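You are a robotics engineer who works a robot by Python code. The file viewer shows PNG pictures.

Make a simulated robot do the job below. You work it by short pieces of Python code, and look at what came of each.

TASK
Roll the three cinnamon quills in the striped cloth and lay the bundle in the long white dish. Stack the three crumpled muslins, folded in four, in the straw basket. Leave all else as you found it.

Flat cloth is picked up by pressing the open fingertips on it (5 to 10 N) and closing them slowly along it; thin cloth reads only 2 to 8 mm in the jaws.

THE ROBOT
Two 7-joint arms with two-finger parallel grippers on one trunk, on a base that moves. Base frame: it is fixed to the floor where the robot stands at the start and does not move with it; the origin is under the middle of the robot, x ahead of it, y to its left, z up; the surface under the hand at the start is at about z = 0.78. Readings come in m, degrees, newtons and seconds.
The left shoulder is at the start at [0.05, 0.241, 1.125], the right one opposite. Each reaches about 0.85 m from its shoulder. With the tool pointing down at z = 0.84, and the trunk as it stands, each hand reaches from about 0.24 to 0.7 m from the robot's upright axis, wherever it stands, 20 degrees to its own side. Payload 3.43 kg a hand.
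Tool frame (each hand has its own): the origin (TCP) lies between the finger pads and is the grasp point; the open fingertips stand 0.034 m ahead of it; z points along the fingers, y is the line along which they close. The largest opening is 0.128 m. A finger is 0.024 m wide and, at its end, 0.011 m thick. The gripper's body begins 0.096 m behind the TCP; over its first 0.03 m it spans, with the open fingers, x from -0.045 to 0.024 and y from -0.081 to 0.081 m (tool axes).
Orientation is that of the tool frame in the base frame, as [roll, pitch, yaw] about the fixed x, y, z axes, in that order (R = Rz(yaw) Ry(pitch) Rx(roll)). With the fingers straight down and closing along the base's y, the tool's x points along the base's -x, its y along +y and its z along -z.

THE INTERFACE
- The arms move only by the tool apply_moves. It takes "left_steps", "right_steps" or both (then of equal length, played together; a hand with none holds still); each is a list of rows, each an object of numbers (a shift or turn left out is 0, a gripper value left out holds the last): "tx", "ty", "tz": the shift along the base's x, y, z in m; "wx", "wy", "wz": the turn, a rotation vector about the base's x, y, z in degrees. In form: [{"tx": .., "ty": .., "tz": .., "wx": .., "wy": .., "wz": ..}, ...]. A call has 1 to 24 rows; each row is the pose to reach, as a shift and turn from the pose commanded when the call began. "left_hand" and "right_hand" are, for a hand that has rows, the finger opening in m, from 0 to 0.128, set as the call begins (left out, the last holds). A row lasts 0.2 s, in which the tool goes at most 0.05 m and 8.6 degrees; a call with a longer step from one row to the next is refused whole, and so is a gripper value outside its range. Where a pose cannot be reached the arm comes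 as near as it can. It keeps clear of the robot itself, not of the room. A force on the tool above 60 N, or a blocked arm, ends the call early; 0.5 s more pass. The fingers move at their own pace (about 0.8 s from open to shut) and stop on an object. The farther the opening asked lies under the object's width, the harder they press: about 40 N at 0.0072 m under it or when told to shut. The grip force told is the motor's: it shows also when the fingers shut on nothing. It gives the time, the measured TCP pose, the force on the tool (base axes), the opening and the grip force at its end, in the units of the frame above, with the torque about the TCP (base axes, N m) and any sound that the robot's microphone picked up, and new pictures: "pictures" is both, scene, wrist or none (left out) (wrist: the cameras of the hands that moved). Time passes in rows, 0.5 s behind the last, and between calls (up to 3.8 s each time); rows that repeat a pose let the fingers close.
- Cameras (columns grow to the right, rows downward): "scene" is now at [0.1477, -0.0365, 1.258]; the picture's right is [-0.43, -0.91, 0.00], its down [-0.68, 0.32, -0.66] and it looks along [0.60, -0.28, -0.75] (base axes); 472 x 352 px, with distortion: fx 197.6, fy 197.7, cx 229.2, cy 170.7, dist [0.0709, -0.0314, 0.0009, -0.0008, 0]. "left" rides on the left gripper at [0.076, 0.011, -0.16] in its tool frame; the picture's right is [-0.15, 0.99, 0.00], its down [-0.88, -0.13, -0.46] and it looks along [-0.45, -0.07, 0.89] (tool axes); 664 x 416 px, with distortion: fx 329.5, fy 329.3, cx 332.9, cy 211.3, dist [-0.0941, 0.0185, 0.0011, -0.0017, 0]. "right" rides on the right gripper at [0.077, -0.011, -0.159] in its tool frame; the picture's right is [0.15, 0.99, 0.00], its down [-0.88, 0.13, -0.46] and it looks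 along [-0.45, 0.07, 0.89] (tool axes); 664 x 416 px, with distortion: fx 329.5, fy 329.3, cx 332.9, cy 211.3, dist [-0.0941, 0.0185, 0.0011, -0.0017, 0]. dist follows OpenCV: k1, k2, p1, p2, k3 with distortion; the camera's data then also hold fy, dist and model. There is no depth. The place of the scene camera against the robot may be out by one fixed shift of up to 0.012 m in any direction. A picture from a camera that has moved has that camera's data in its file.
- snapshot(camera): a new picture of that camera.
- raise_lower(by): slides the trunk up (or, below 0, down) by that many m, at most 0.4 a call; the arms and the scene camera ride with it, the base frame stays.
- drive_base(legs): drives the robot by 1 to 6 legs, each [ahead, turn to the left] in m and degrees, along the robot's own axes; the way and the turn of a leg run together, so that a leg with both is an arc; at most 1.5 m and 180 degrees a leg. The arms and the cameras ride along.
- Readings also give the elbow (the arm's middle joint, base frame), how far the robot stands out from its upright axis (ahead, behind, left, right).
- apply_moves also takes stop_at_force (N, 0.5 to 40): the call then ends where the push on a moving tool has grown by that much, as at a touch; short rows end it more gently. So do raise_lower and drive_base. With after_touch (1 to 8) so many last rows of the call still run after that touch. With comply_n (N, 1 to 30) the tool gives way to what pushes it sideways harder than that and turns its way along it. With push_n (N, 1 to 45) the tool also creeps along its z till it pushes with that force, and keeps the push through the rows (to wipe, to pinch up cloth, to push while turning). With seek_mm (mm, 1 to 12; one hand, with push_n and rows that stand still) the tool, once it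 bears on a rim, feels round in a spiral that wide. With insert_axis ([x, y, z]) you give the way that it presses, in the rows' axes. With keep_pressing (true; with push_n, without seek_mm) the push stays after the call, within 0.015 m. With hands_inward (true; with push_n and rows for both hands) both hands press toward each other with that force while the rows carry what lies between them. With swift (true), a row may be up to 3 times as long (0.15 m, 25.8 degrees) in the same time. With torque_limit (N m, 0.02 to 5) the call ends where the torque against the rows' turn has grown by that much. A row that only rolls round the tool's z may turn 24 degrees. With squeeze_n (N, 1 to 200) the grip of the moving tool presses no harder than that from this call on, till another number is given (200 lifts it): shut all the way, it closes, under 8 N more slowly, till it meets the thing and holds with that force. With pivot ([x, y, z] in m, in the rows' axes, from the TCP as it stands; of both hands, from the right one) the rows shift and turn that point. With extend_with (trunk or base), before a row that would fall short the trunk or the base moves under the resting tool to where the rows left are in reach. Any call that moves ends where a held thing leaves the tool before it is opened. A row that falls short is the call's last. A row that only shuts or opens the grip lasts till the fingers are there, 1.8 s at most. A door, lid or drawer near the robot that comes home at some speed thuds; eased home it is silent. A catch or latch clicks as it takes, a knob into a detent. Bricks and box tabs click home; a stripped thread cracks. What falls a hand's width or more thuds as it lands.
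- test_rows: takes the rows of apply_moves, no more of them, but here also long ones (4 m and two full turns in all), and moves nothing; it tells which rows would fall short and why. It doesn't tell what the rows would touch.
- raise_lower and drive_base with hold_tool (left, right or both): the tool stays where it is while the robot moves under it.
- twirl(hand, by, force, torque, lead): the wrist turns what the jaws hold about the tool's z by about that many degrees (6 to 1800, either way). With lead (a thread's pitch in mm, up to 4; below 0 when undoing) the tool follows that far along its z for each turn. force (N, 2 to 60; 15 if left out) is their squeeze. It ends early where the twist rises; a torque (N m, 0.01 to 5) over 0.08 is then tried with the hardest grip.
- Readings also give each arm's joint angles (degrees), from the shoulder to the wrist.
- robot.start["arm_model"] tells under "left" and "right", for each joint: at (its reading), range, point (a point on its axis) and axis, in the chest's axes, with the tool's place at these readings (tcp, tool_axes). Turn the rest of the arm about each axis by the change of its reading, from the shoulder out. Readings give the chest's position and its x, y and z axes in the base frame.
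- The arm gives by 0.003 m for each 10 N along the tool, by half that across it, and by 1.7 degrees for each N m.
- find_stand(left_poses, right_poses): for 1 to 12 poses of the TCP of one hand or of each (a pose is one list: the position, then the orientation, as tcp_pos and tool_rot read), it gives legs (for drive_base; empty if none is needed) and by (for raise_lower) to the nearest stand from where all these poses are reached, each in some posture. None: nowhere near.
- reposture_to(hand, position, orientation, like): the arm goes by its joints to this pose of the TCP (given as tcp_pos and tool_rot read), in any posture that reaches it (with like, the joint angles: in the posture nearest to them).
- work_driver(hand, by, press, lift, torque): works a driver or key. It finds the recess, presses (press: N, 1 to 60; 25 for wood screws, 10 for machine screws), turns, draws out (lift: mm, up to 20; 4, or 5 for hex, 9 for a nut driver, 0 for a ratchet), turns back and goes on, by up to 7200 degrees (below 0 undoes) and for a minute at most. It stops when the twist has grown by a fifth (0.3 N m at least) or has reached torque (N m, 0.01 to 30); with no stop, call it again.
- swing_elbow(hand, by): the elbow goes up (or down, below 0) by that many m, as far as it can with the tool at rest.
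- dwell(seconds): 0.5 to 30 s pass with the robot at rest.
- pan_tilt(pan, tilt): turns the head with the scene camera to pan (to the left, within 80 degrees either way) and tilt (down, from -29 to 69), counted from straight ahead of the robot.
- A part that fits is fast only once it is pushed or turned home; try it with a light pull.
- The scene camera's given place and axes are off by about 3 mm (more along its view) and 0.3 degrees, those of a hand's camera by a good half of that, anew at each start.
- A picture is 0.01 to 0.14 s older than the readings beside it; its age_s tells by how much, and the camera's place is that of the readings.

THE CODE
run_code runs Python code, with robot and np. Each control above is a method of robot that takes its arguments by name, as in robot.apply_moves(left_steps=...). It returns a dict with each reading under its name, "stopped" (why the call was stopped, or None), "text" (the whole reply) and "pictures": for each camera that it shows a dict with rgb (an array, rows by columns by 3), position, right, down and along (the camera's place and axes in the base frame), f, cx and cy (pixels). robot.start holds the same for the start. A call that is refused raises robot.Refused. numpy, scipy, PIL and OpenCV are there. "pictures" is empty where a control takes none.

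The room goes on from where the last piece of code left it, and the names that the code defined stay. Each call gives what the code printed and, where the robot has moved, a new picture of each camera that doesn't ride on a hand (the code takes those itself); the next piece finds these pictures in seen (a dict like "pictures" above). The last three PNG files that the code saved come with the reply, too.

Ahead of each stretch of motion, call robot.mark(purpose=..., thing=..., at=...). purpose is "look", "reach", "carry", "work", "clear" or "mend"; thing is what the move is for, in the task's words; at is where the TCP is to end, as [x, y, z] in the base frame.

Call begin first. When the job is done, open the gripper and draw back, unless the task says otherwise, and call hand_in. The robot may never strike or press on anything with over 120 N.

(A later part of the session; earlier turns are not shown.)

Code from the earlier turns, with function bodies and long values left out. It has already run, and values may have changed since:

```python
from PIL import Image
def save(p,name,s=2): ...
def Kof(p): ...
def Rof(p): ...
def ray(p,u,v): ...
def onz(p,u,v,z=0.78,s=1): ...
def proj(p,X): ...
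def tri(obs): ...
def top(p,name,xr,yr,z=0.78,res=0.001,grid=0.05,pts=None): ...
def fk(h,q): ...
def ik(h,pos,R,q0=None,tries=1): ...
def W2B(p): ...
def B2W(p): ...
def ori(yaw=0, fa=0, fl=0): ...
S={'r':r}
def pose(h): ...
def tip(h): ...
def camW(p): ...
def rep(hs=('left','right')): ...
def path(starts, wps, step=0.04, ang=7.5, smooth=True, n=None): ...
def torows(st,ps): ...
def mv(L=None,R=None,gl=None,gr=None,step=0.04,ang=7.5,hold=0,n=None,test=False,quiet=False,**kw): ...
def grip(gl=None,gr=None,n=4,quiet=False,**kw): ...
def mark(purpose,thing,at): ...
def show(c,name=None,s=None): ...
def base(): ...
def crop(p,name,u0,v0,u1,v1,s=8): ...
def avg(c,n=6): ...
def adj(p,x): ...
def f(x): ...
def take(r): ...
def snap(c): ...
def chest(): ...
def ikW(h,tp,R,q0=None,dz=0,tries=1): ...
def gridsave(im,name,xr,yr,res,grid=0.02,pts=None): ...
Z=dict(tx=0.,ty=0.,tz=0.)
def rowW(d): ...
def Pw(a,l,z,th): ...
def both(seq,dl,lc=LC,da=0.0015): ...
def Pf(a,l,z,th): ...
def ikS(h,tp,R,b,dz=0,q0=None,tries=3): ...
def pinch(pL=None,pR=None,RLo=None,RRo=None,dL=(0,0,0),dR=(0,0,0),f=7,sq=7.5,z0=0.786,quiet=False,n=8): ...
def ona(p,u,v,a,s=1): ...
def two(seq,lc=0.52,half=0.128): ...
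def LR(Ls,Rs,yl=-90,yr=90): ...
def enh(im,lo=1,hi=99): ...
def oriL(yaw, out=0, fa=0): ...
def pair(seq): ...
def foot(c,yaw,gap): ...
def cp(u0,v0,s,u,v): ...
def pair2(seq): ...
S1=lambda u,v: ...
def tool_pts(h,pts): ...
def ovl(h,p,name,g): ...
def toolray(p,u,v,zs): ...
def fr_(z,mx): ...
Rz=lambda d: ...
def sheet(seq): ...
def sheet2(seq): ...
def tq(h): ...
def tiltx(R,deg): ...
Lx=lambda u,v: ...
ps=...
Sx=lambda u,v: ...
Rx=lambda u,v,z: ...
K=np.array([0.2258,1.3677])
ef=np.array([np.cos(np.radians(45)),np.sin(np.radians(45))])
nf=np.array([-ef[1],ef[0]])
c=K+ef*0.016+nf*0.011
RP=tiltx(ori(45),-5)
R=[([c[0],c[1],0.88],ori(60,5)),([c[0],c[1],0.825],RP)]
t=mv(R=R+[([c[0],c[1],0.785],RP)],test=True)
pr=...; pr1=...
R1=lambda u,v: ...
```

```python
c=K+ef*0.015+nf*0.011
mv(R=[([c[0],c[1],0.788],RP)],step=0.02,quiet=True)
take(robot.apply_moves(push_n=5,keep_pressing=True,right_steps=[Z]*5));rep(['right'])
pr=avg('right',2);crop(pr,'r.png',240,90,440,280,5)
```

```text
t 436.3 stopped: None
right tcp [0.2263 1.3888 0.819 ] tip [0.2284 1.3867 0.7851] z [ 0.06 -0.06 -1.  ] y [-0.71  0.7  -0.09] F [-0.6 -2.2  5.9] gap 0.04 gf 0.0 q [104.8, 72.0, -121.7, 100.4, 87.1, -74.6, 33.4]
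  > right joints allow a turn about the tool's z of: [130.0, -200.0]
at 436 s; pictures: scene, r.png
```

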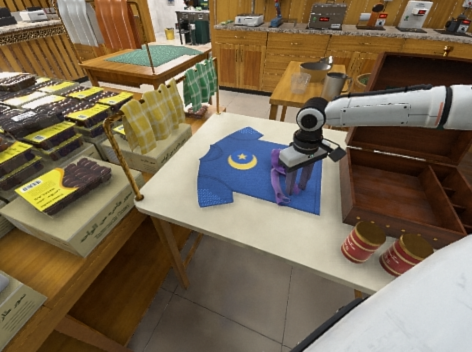

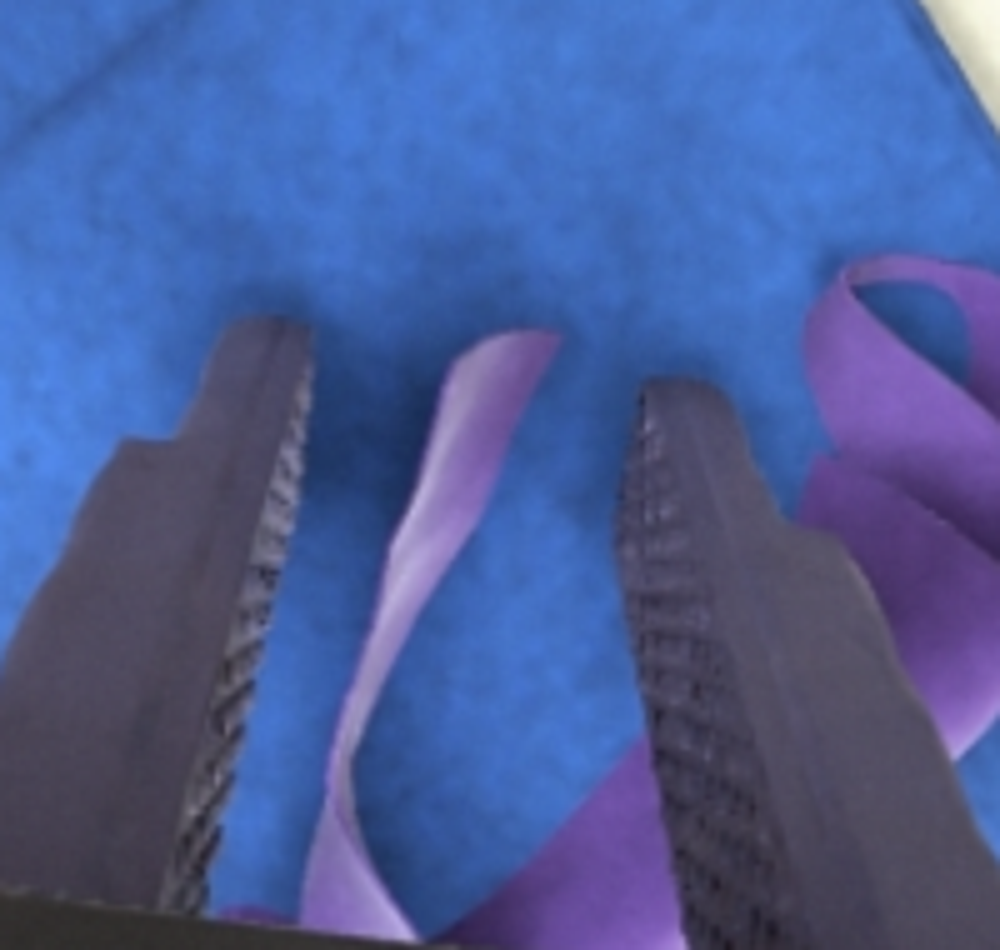

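```python
fr=[0,0.3,0.65,0.9,1,1,1]
take(robot.apply_moves(push_n=5,squeeze_n=20,right_steps=[rowW(np.r_[nf*0.016*k,0]) for k in fr],right_hand=0.0));rep(['right'])
tr=tip('right')
mark('carry','purple muslin off the shirt',[0.2,1.42,0.95])
mv(R=[(tr+[0,0,0.04],RP),([0.21,1.41,0.90],ori(50,3))],step=0.025)
pr=snap('right');save(pr,'r.png',2);ps=snap('scene');crop(ps,'s.png',220,110,360,230,7)
```

```text
t 439.8 stopped: None
right tcp [0.216  1.3995 0.8171] tip [0.2182 1.3974 0.7832] z [ 0.06 -0.06 -1.  ] y [-0.71  0.7  -0.09] F [ 0.9 -2.4  5.8] gap 0.0018 gf 19.9 q [103.8, 70.4, -121.0, 101.5, 86.7, -74.5, 36.2]
  > right joints allow a turn about the tool's z of: [130.0, -200.0]
t 441.3 stopped: None
right tcp [0.2071 1.4097 0.9324] tip [0.2088 1.4095 0.8984] z [ 0.05 -0.   -1.  ] y [-0.77  0.64 -0.04] F [ 0.   0.9 -2.6] gap 0.0018 gf 20.2 q [116.0, 73.4, -113.7, 104.6, 94.5, -89.2, 30.0]
  > right joints allow a turn about the tool's z of: [140.0, -200.0]
at 441 s; pictures: scene, r.png, s.png
```

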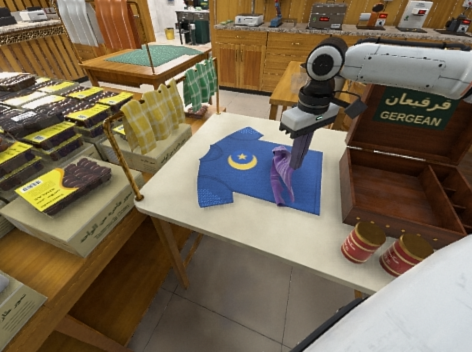

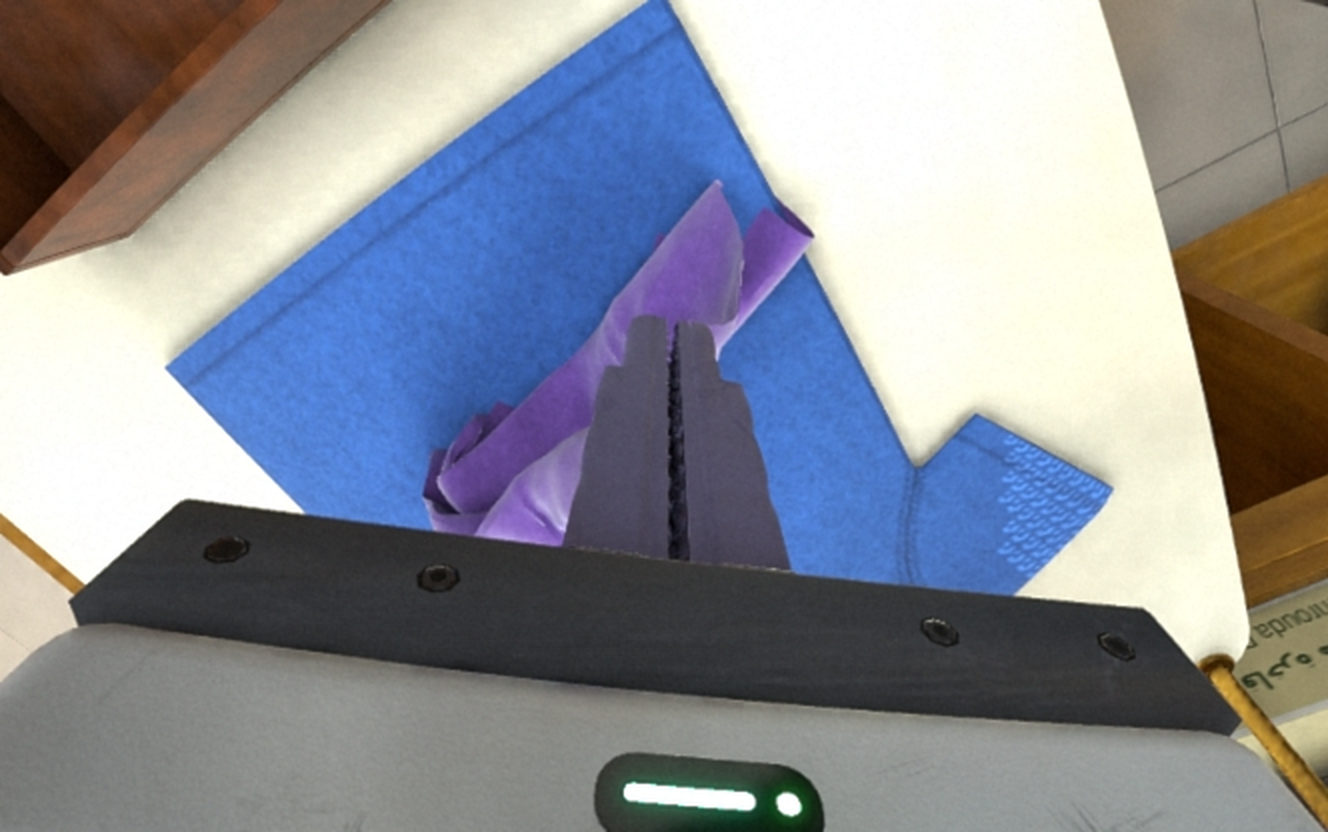

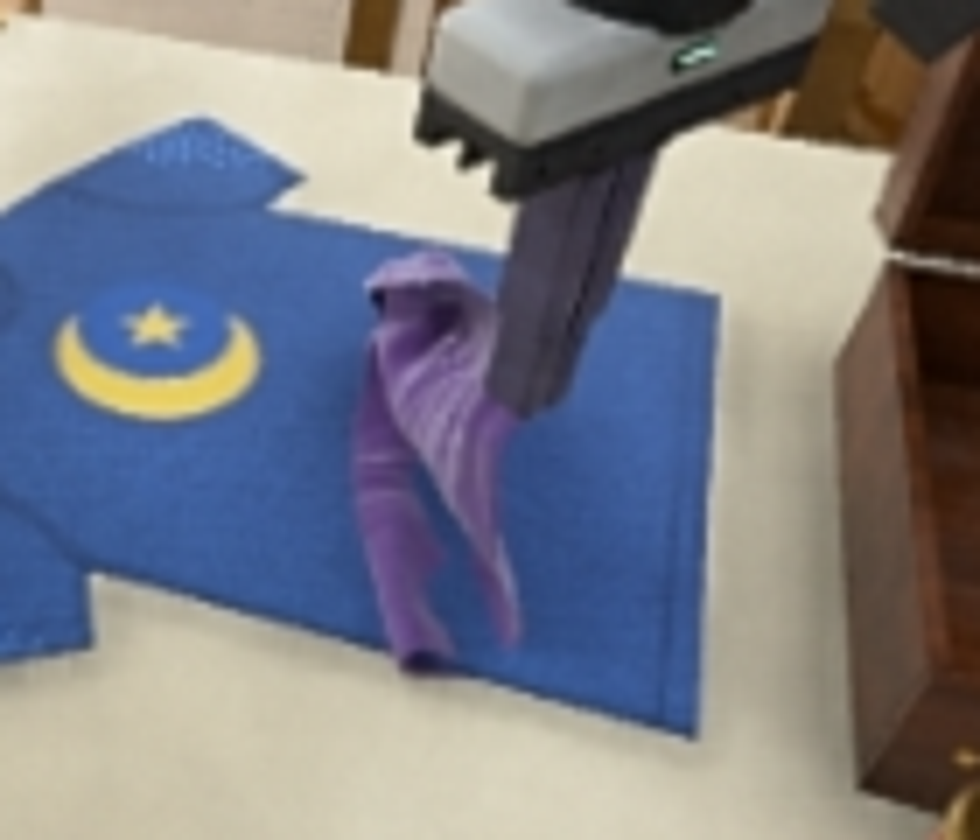

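```python
rep()
print(base())
p=snap('scene'); save(p,'s.png',2)
q=snap('right'); save(q,'r.png',1)
```

```text
t 441.3 stopped: None
left tcp [-0.2691  1.7424  1.0542] tip [-0.2668  1.7404  1.0203] z [ 0.07 -0.06 -1.  ] y [ 0.66  0.75 -0.  ] F [-0.2  1.3 -0.2] gap 0.0398 gf 0.1 q [104.4, 45.9, -76.1, 112.8, 111.3, -103.2, -20.0]
right tcp [0.2071 1.4097 0.9324] tip [0.2088 1.4095 0.8984] z [ 0.05 -0.   -1.  ] y [-0.77  0.64 -0.04] F [ 0.   0.9 -2.6] gap 0.0018 gf 20.2 q [116.0, 73.4, -113.7, 104.6, 94.5, -89.2, 30.0]
  > right joints allow a turn about the tool's z of: [140.0, -200.0]
(np.float64(-0.3797238003892237), np.float64(1.3430359099510203), 50.80000000000001)
at 441 s; pictures: s.png, r.png
```

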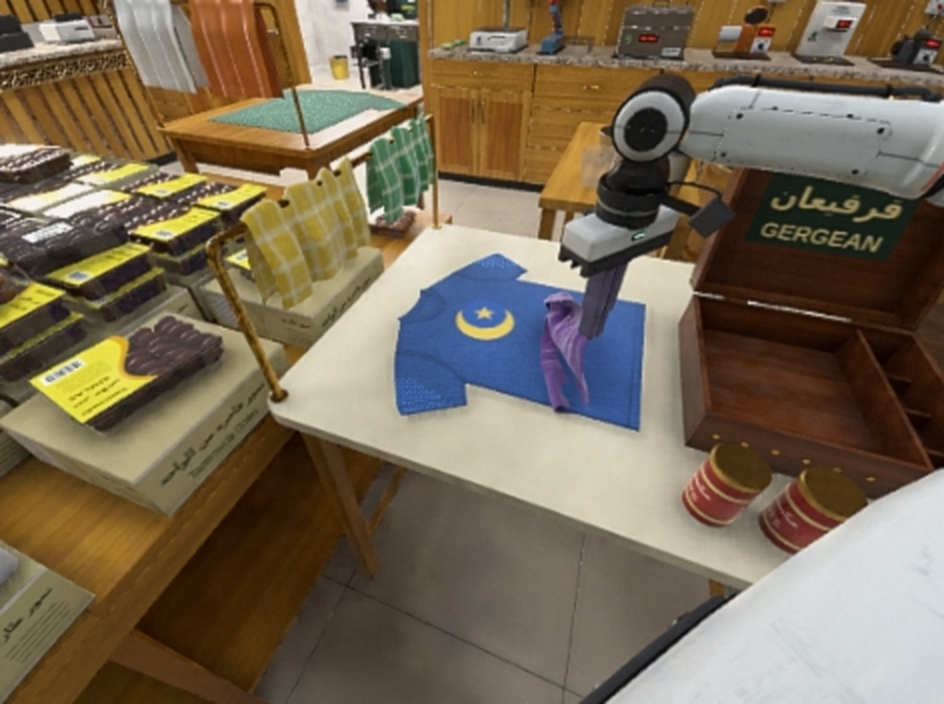

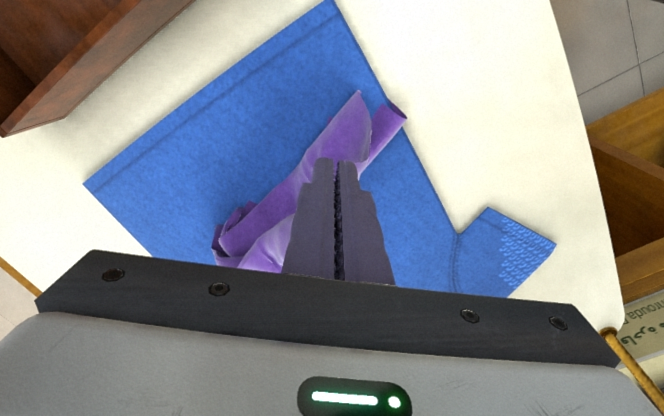

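```python
b=base();print(b)
def RF(ah,lf,b=None):
    b=b or base();h=np.radians(b[2]);return np.array([b[0]+ah*np.cos(h)-lf*np.sin(h),b[1]+ah*np.sin(h)+lf*np.cos(h)])
tgt=RF(0.44,-0.10);print(tgt)
for out in (10,20,28):
  for yaw in (90,120,140):
    w=[([0.25,1.44,1.0],ori(55,3)),([0.24,1.46,1.12],oriL(70,out*.6)),([0.17,1.50,1.21],oriL((70+yaw)/2+10,out)),([tgt[0],tgt[1],1.22],oriL(yaw,out))]
    t=mv(R=w,test=True)
```

```text
(np.float64(-0.3797238003892237), np.float64(1.3430359099510203), 50.80000000000001)
[-0.02413646  1.62080855]
16 rows every row is in reach
18 rows every row is in reach
19 rows every row is in reach
16 rows every row is in reach
18 rows every row is in reach
19 rows every row is in reach
16 rows every row is in reach
18 rows every row is in reach
19 rows every row is in reach
at 441 s; pictures: scene
```

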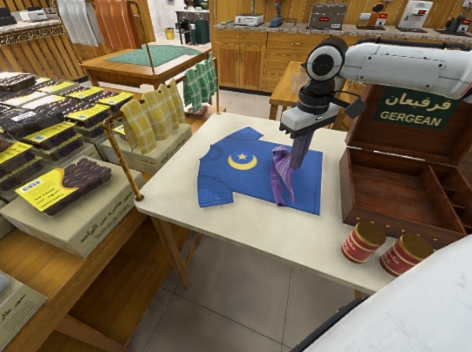

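```python
tgt=RF(0.44,-0.06)
w=[([0.24,1.435,1.0],ori(55,3)),([0.235,1.455,1.12],oriL(72,12)),([0.17,1.50,1.215],oriL(105,24)),([tgt[0],tgt[1],1.22],oriL(139,28))]
t=mv(R=w,test=True)
if 'every row' in t['text']:
    mark('carry','purple muslin',w[-1][0])
    mv(R=w,step=0.035,ang=7)
```

```text
19 rows every row is in reach
t 446.1 stopped: None
right tcp [-0.0432  1.6364  1.2495] tip [-0.0552  1.647   1.2195] z [-0.35  0.31 -0.88] y [-0.66 -0.75 -0.  ] F [-0.5 -1.3 -0.6] gap 0.0018 gf 20.5 q [126.6, 29.9, -83.8, 74.0, 132.7, -96.6, -29.7]
  > right joints allow a turn about the tool's z of: [220.0, -150.0]
at 446 s; pictures: scene
```

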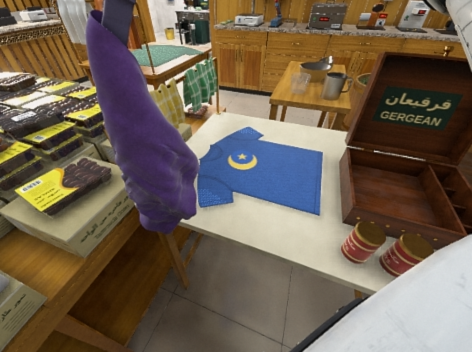

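```python
p=snap('scene'); save(p,'s.png',2)
q=snap('right'); save(q,'r.png',1)
q2=snap('left'); save(q2,'l.png',1)
```

```text
at 450 s; pictures: s.png, r.png, l.png
```

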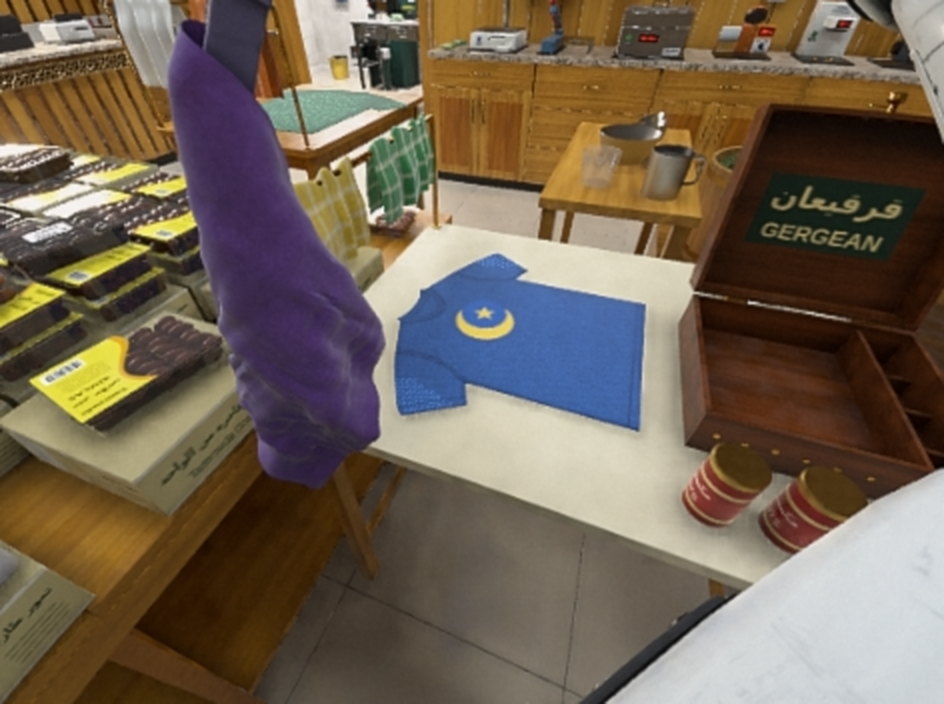

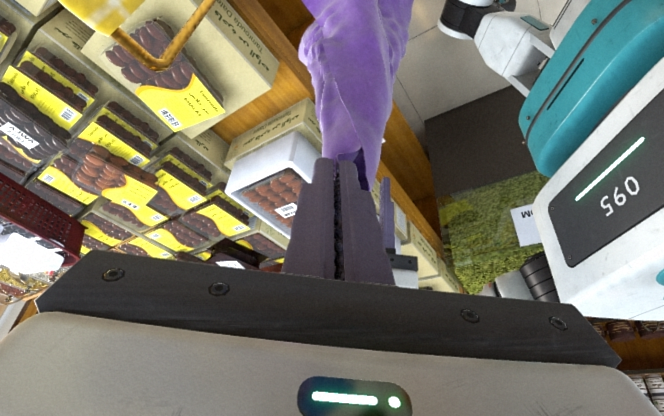

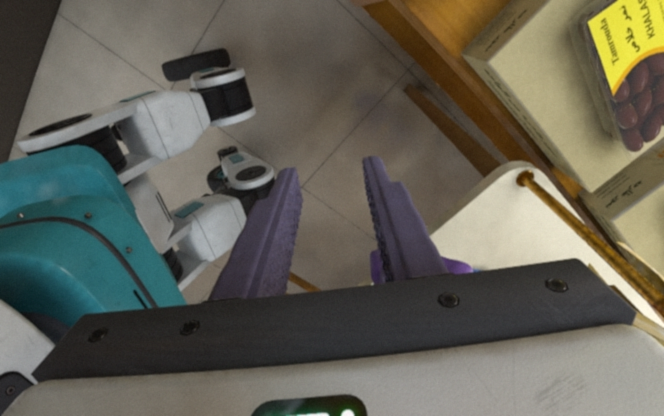

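```python
T=tip('right')
for z in (1.1,1.0,0.95,0.9,0.85,0.8):
    print(z,(proj(p,np.array([T[0],T[1],z])).ravel()*2).round(0))
b=base()
def sim(b,legs):
    a,l,h=b
    for d,t in legs:
        for i in range(100):
            hh=np.radians(h+t/200);a+=d/100*np.cos(hh);l+=d/100*np.sin(hh);h+=t/100
    return a,l,h
print(sim(b,[[0,38.4],[-1.126,0],[0.24,-87.3]]))
print({k:v for k,v in S['r'].items() if 'stand' in k or 'base' in k})
```

```text
1.1 [288. 277.]
1.0 [319. 367.]
0.95 [331. 401.]
0.9 [341. 430.]
0.85 [349. 455.]
0.8 [356. 476.]
(np.float64(-0.24306963166558798), np.float64(0.3723968029748694), 1.8999999999999908)
{'stands out': [0.51, 0.28, 0.52, 0.44]}
at 450 s; pictures: none, as the robot has not moved
```

```python
mark('look','purple muslin',tip('right'))
take(robot.pan_tilt(pan=0,tilt=58))
p=avg('scene',4); save(p,'s.png',2)
q=avg('right',3); crop(q,'r.png',260,0,460,220,4)
```

```text
at 452 s; pictures: scene, s.png, r.png
```

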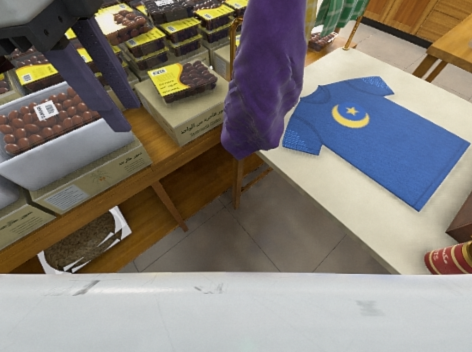

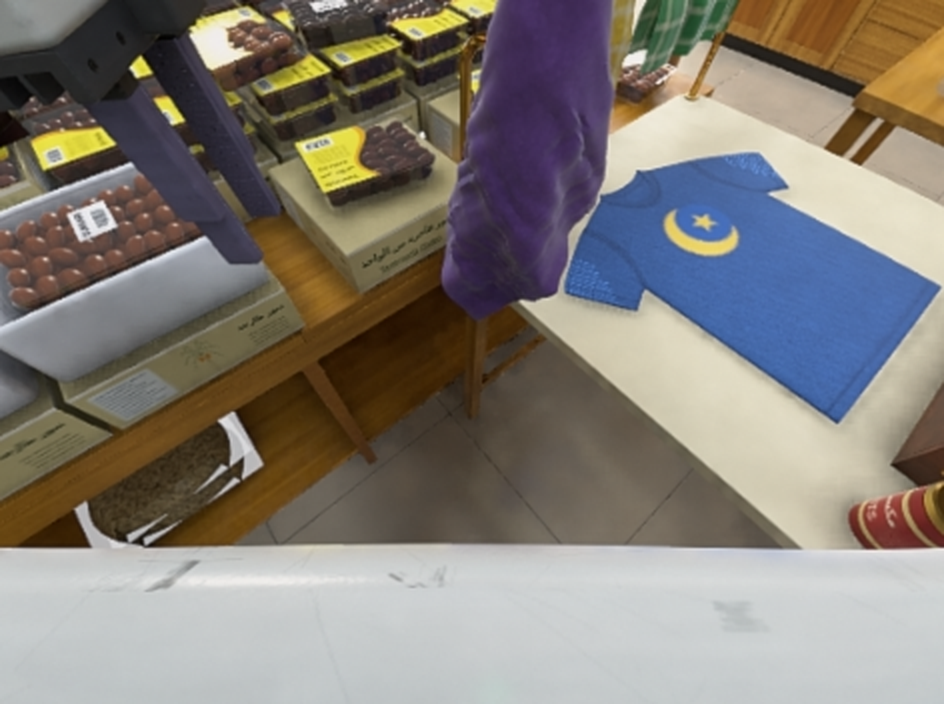

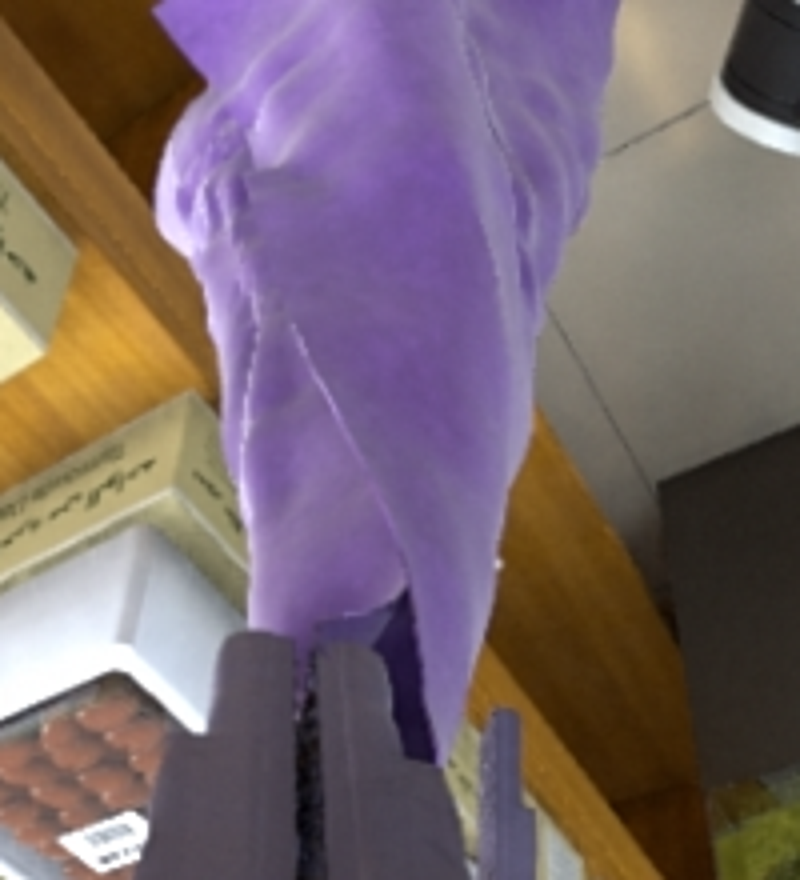

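```python
b=base()
tg=RF(0.467,0.0);Rg=Rz(b[2]-1.9)@ori(150,-8,12)
w=[([tg[0],tg[1],1.205],Rg)]
t=mv(R=w,test=True)
if 'every row' in t['text']:
    mark('carry','purple muslin',[0.22,0.39,1.205])
    mv(R=w,step=0.03,ang=7)
    r=take(robot.drive_base(legs=[[0,38.4],[-1.126,0],[0.24,-87.3]]))
    print(r['stopped'],base());rep()
```

```text
10 rows every row is in reach
t 454.5 stopped: None
right tcp [-0.0765  1.7038  1.2387] tip [-0.0848  1.7047  1.2057] z [-0.24  0.03 -0.97] y [ 0.32 -0.94 -0.11] F [-0.3 -1.9 -0.5] gap 0.0018 gf 20.1 q [127.9, -2.1, -94.3, 33.1, 132.8, -115.3, -101.0]
  > right joints allow a turn about the tool's z of: [280.0, -70.0]
None (np.float64(-0.2651726479624373), np.float64(0.38156886242536786), 2.0999999999999943)
t 466.1 stopped: None
left tcp [0.109  0.5612 1.0541] tip [0.1091 0.5582 1.0202] z [ 0.   -0.09 -1.  ] y [ 1.  0. -0.] F [-0.6  2.6 -0.1] gap 0.0398 gf 0.0 q [104.3, 45.9, -76.1, 112.9, 111.1, -103.2, -20.0]
right tcp [0.208  0.3914 1.2387] tip [0.2031 0.3982 1.2057] z [-0.14  0.2  -0.97] y [-0.5  -0.86 -0.1 ] F [ 0.7 -0.5 -0.5] gap 0.0018 gf 20.3 q [127.7, -2.3, -93.9, 32.6, 132.3, -115.7, -101.2]
  > cut short: leg 3
at 467 s; pictures: scene
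```

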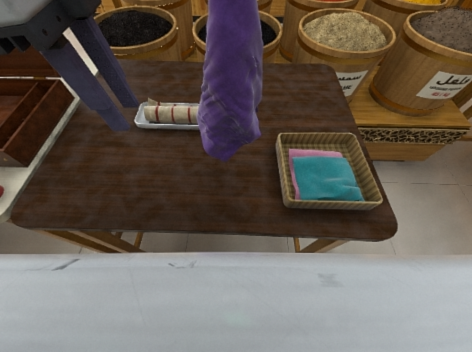

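```python
p=snap('scene'); save(p,'s.png',2)
q=snap('right'); save(q,'r.png',1)
q2=snap('left'); save(q2,'l.png',1)
```

```text
at 469 s; pictures: s.png, r.png, l.png
```

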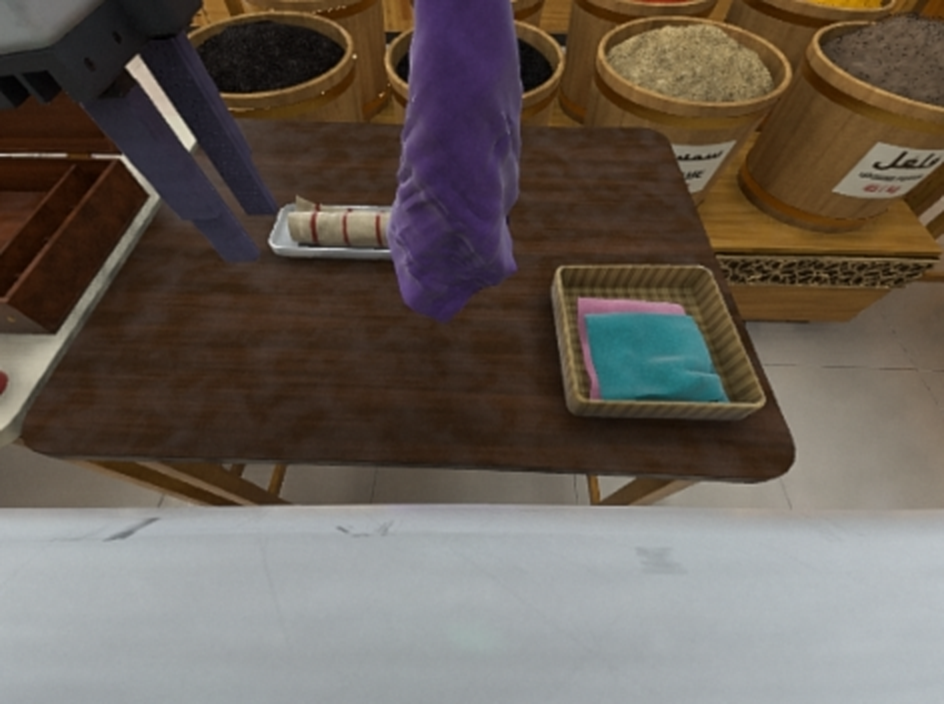

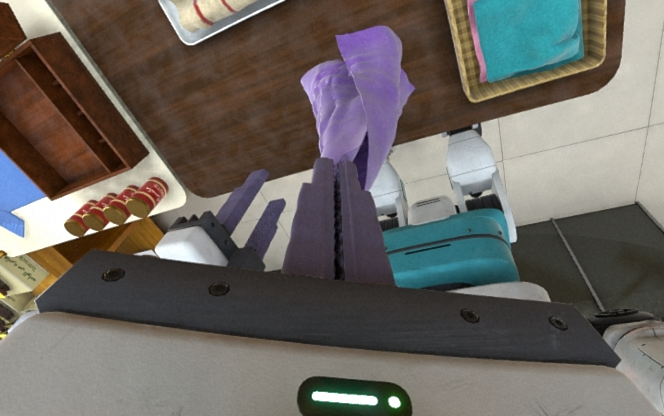

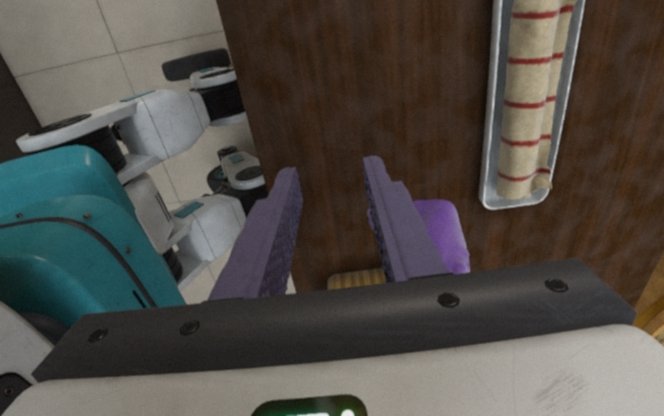

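```python
p=avg('scene',4);q=avg('right',4);q2=avg('left',4)
crop(q,'r.png',280,10,440,200,5)
crop(q2,'l.png',350,170,500,300,6)
crop(p,'s.png',180,0,280,170,5)
for z in (0.98,0.95,0.92,0.89,0.86):
    X=onz(q,335,35,z) if True else 0
    print(z,np.round(X,3),proj(p,np.array(X)).round(0),proj(q2,np.array(X)).round(0))
```

```text
0.98 [0.254 0.407 0.98 ] [[227.  85.]] [[501. 280.]]
0.95 [0.25  0.413 0.95 ] [[224.  98.]] [[486. 256.]]
0.92 [0.246 0.419 0.92 ] [[222. 110.]] [[473. 235.]]
0.89 [0.243 0.424 0.89 ] [[220. 121.]] [[461. 217.]]
0.86 [0.239 0.43  0.86 ] [[219. 130.]] [[450. 200.]]
at 469 s; pictures: r.png, l.png, s.png
```

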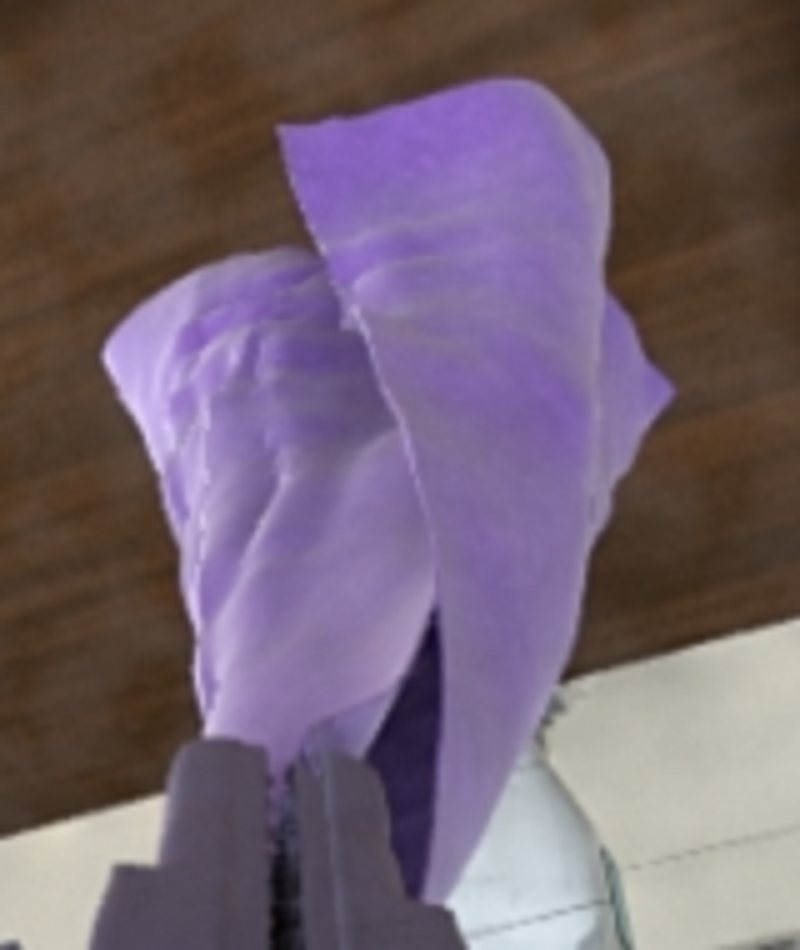

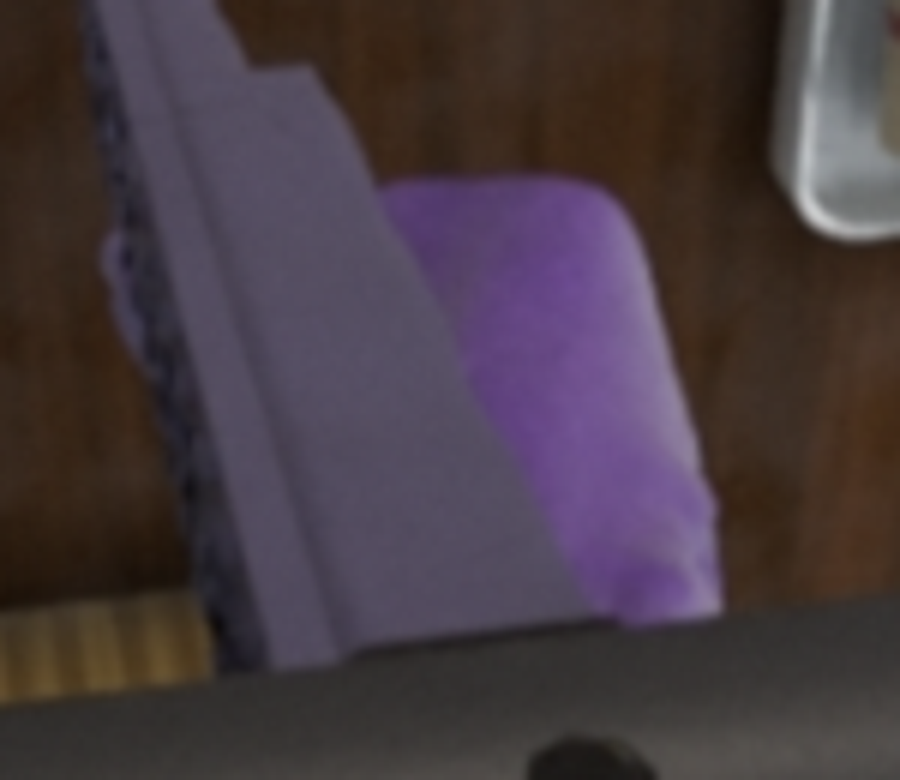

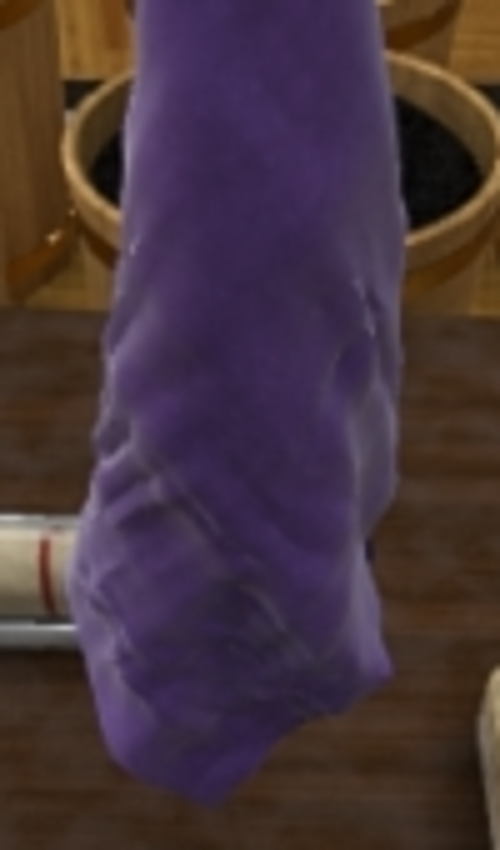

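```python
for z in (0.95,0.92):
    print(onz(q,335,35,z).round(3),onz(q,360,31,z-0.01).round(3),onz(q,384,26,z-0.02).round(3),onz(q,350,73,z+0.07).round(3),onz(q,301,81,z-0.05).round(3),onz(q,340,60,z-0.04).round(3))
RLg=fr_([0.0,-1,-0.2],[0,0,1])
w=[([0.19,0.56,0.99],oriL(-90,40)),([0.255,0.525,0.962],RLg)]
t=mv(L=w,test=True)
print(ikW('left',w[-1][0],RLg))
if 'every row' in t['text']:
    mark('reach','purple muslin',[0.25,0.40,0.94])
    mv(L=w,gl=0.03,step=0.03,ang=7.5)
    q2=avg('left',3);save(q2,'l.png',2)
    q=avg('right',3);crop(q,'r.png',200,0,440,200,4)
```

```text
[0.25  0.413 0.95 ] [0.243 0.385 0.94 ] [0.237 0.356 0.93 ] [0.218 0.399 1.02 ] [0.203 0.492 0.9  ] [0.213 0.426 0.91 ]
[0.246 0.419 0.92 ] [0.239 0.388 0.91 ] [0.232 0.358 0.9  ] [0.211 0.404 0.99 ] [0.197 0.502 0.87 ] [0.207 0.432 0.88 ]
11 rows every row is in reach
(array([ 53.,  46., -48.,  71., 140., -78., -83.]), np.float64(0.0), array([-0.04,  0.84,  1.  ]))
t 471.4 stopped: None
left tcp [0.2559 0.5585 0.9686] tip [0.2559 0.5252 0.9619] z [ 0.   -0.98 -0.2 ] y [ 1.  0. -0.] F [-0.8  4.4  2. ] gap 0.0298 gf 0.1 q [58.7, 48.6, -59.1, 71.3, 147.4, -74.7, -87.4]
  > left joints allow a turn about the tool's z of: [90.0, -270.0]
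at 472 s; pictures: scene, l.png, r.png
```

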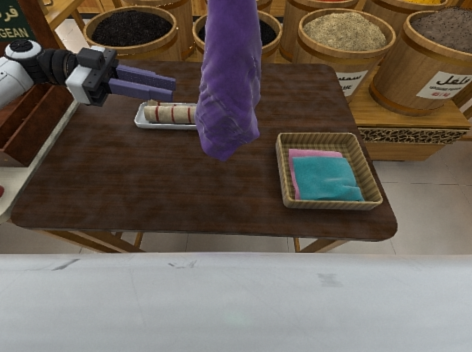

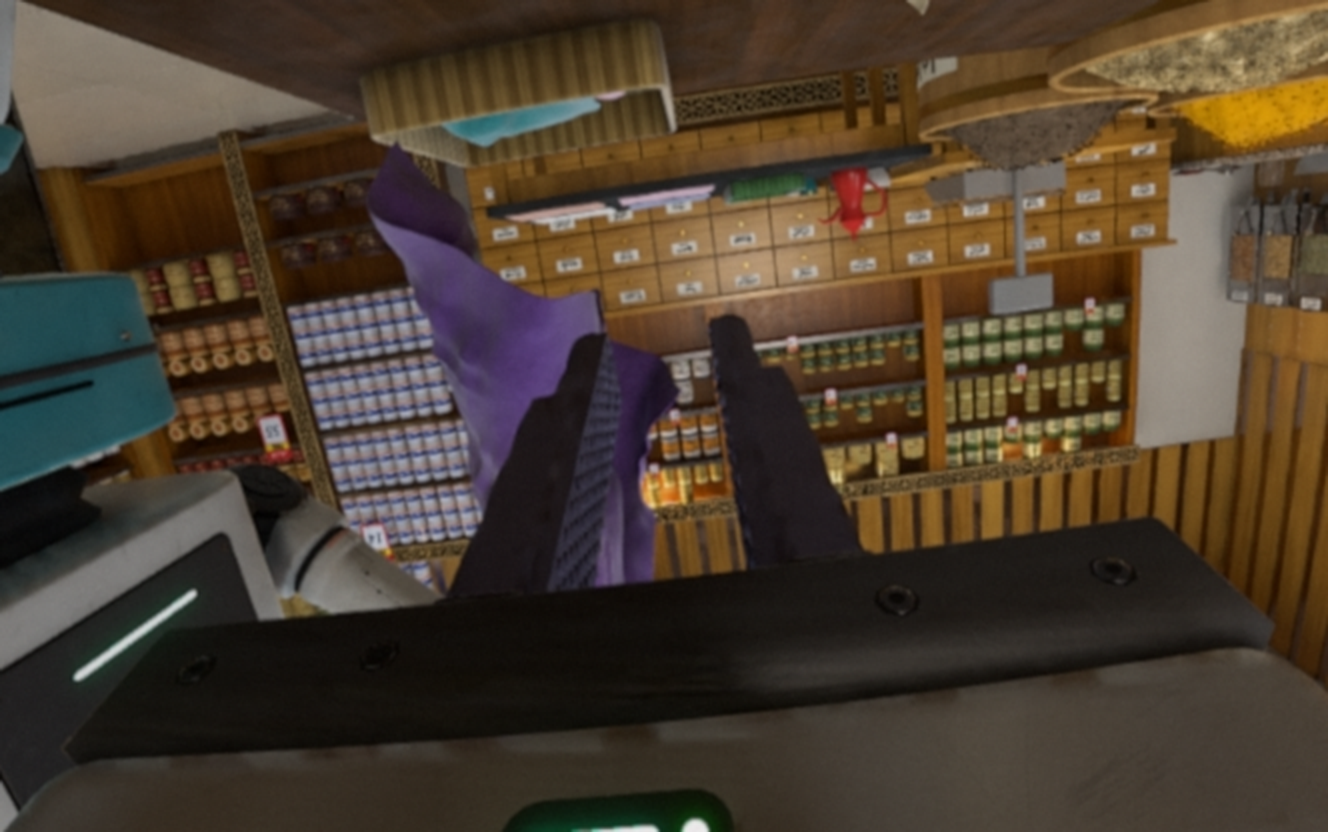

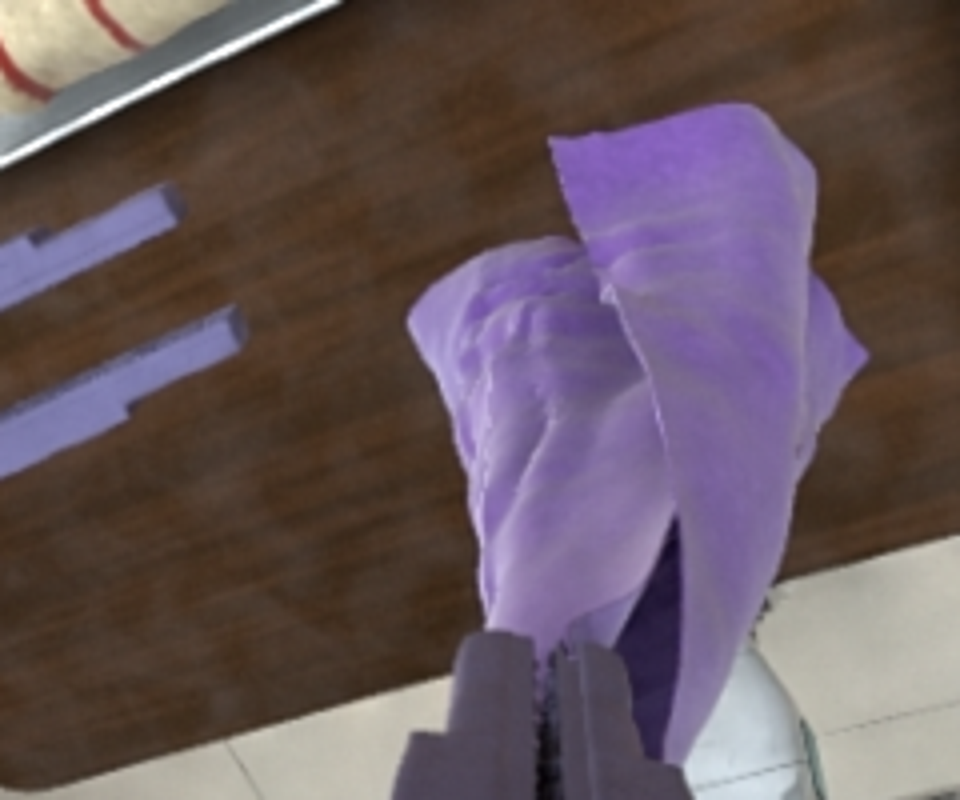

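```python
q=avg('right',4);q2=avg('left',4)
im=q2['rgb'].astype(float);im=np.clip(255*(im/255)**0.6,0,255).astype(np.uint8)
Image.fromarray(im[120:300,250:390]).resize((140*6,180*6),Image.BICUBIC).save('l.png')
crop(q,'r.png',280,10,440,200,5)
for z in (0.99,0.98,0.97,0.96,0.95,0.94,0.93):
    X=onz(q,337,34.5,z);print(X.round(3),((proj(q2,X).ravel()+.5-[250,120])*6).round(0))
```

```text
[0.254 0.403 0.99 ] [537. 391.]
[0.253 0.405 0.98 ] [521. 335.]
[0.252 0.407 0.97 ] [505. 279.]
[0.251 0.409 0.96 ] [489. 220.]
[0.25  0.411 0.95 ] [472. 161.]
[0.248 0.412 0.94 ] [455. 100.]
[0.247 0.414 0.93 ] [437.  37.]
at 472 s; pictures: l.png, r.png
```

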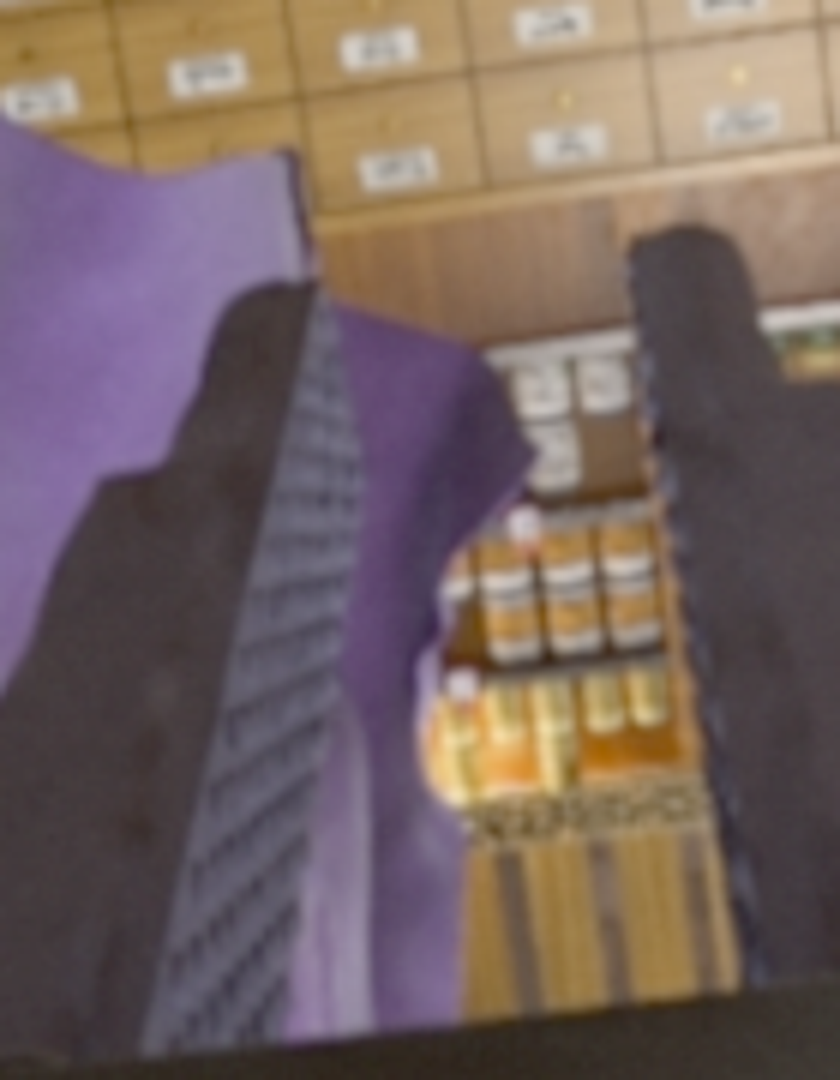

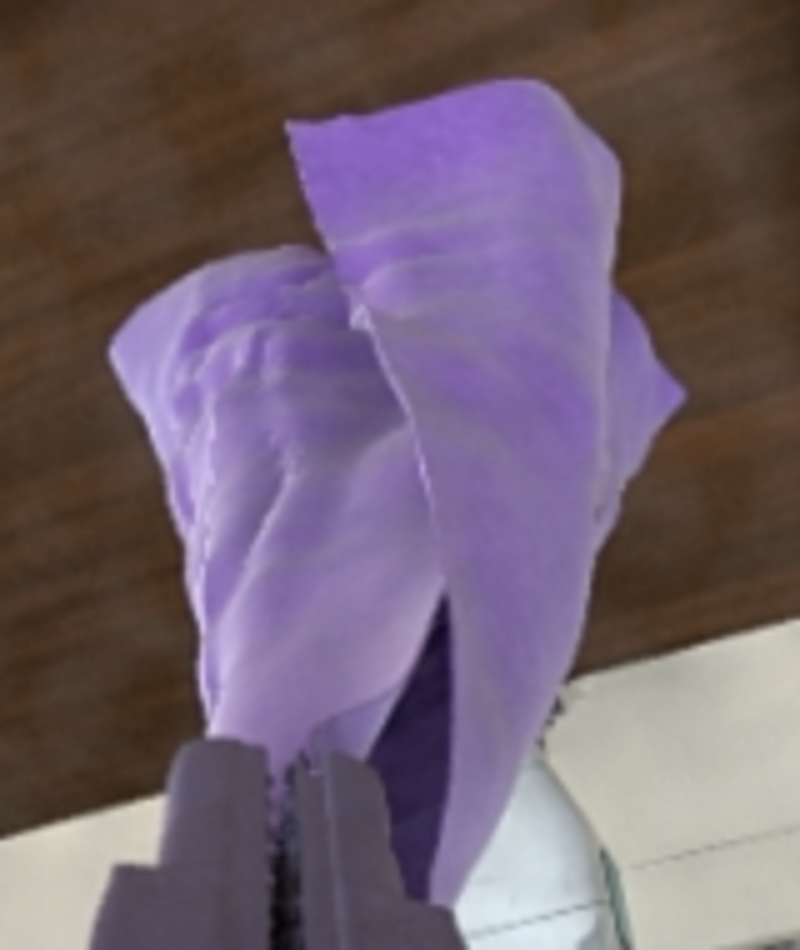

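```python
def T2(r,l):
    a=cp(280,10,5,*r);b=cp(250,120,6,*l)
    X,e=tri([(q,a[0],a[1],1),(q2,b[0],b[1],1)]);return X.round(4),np.round(e,4)
print('corner',T2((287,122),(537,447)))
def epi(r,zs):
    a=cp(280,10,5,*r)
    for z in zs:
        X=onz(q,a[0],a[1],z);print(r,X.round(3),((proj(q2,X).ravel()+.5-[250,120])*6).round(0))
epi((305,190),(1.0,1.01,1.02,1.03))
epi((330,245),(1.01,1.02,1.03,1.04))
epi((360,315),(1.03,1.04,1.05,1.06))
epi((370,117),(1.0,0.99,0.98))
epi((440,97),(1.0,0.99,0.98))
epi((530,80),(1.0,0.99,0.98,0.97))
epi((620,180),(0.99,0.98,0.97,0.96))
epi((110,345),(0.96,0.95,0.94,0.93))
epi((290,245),(0.96,0.95,0.94,0.93))
```

```text
corner (array([0.2547, 0.4014, 0.9999]), array([0.0015, 0.0015]))
(305, 190) [0.242 0.403 1.   ] [472. 457.]
(305, 190) [0.244 0.401 1.01 ] [490. 509.]
(305, 190) [0.245 0.399 1.02 ] [508. 560.]
(305, 190) [0.247 0.397 1.03 ] [524. 610.]
(330, 245) [0.231 0.4   1.01 ] [421. 517.]
(330, 245) [0.233 0.398 1.02 ] [441. 567.]
(330, 245) [0.235 0.396 1.03 ] [460. 617.]
(330, 245) [0.237 0.394 1.04 ] [479. 665.]
(360, 315) [0.22  0.395 1.03 ] [377. 626.]
(360, 315) [0.223 0.393 1.04 ] [399. 673.]
(360, 315) [0.225 0.392 1.05 ] [421. 719.]
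(360, 315) [0.227 0.39  1.06 ] [442. 765.]
(370, 117) [0.251 0.385 1.   ] [526. 427.]
(370, 117) [0.25  0.386 0.99 ] [511. 375.]
(370, 117) [0.248 0.387 0.98 ] [495. 322.]
(440, 97) [0.25 0.37 1.  ] [521. 411.]
(440, 97) [0.248 0.37  0.99 ] [506. 361.]
(440, 97) [0.247 0.371 0.98 ] [490. 309.]
(530, 80) [0.247 0.351 1.   ] [506. 394.]
(530, 80) [0.245 0.352 0.99 ] [492. 345.]
(530, 80) [0.244 0.352 0.98 ] [477. 296.]
(530, 80) [0.242 0.353 0.97 ] [462. 246.]
(620, 180) [0.22  0.339 0.99 ] [368. 352.]
(620, 180) [0.218 0.339 0.98 ] [349. 304.]
(620, 180) [0.216 0.34  0.97 ] [331. 256.]
(620, 180) [0.213 0.34  0.96 ] [312. 208.]
(110, 345) [0.218 0.47  0.96 ] [229. 306.]
(110, 345) [0.216 0.474 0.95 ] [197. 236.]
(110, 345) [0.214 0.477 0.94 ] [163. 164.]
(110, 345) [0.212 0.48  0.93 ] [128.  89.]
(290, 245) [0.225 0.418 0.96 ] [326. 249.]
(290, 245) [0.223 0.42  0.95 ] [303. 189.]
(290, 245) [0.221 0.422 0.94 ] [279. 128.]
(290, 245) [0.22  0.424 0.93 ] [254.  65.]
at 472 s; pictures: none, as the robot has not moved
```

```python
C=np.array([0.2547,0.4014,1.0]);u2=np.array([-0.2,-0.94,-0.24]);u2/=np.linalg.norm(u2)
RLg=fr_(u2,[-0.5,-0.1,0.85]);u1=-RLg[:,0];print(RLg.round(2))
G=C+0.022*u2+0.013*np.array([-0.65,-0.12,0.72]);print(G)
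w=[(G-0.09*u2,RLg),(G-0.04*u2,RLg)]
t=mv(L=w+[(G,RLg)],test=True);print(ikW('left',G,RLg))
if 'every row' in t['text']:
    mark('reach','purple muslin',G)
    mv(L=w,gl=0.028,step=0.02,ang=7.5)
    q2=avg('left',3);ovl('left',q2,'l.png',0.028)
    q=avg('right',3);crop(q,'r.png',240,0,440,200,4)
```

```text
[[ 0.51  0.84 -0.2 ]
 [ 0.11 -0.3  -0.95]
 [-0.86  0.46 -0.24]]
[0.24180805 0.37896282 1.00402966]
8 rows every row is in reach
(array([  67.,   30.,  -60.,   70.,  138.,  -74., -105.]), np.float64(0.0), array([0.03, 0.77, 1.03]))
t 473.5 stopped: None
left tcp [0.2564 0.4487 1.0224] tip [0.2495 0.4165 1.0142] z [-0.2  -0.95 -0.24] y [ 0.84 -0.3   0.46] F [-0.5  4.7  2.2] gap 0.0298 gf 0.0 q [66.6, 31.3, -55.1, 66.6, 136.2, -81.0, -104.4]
  > left joints allow a turn about the tool's z of: [70.0, -290.0]
at 474 s; pictures: scene, l.png, r.png
```

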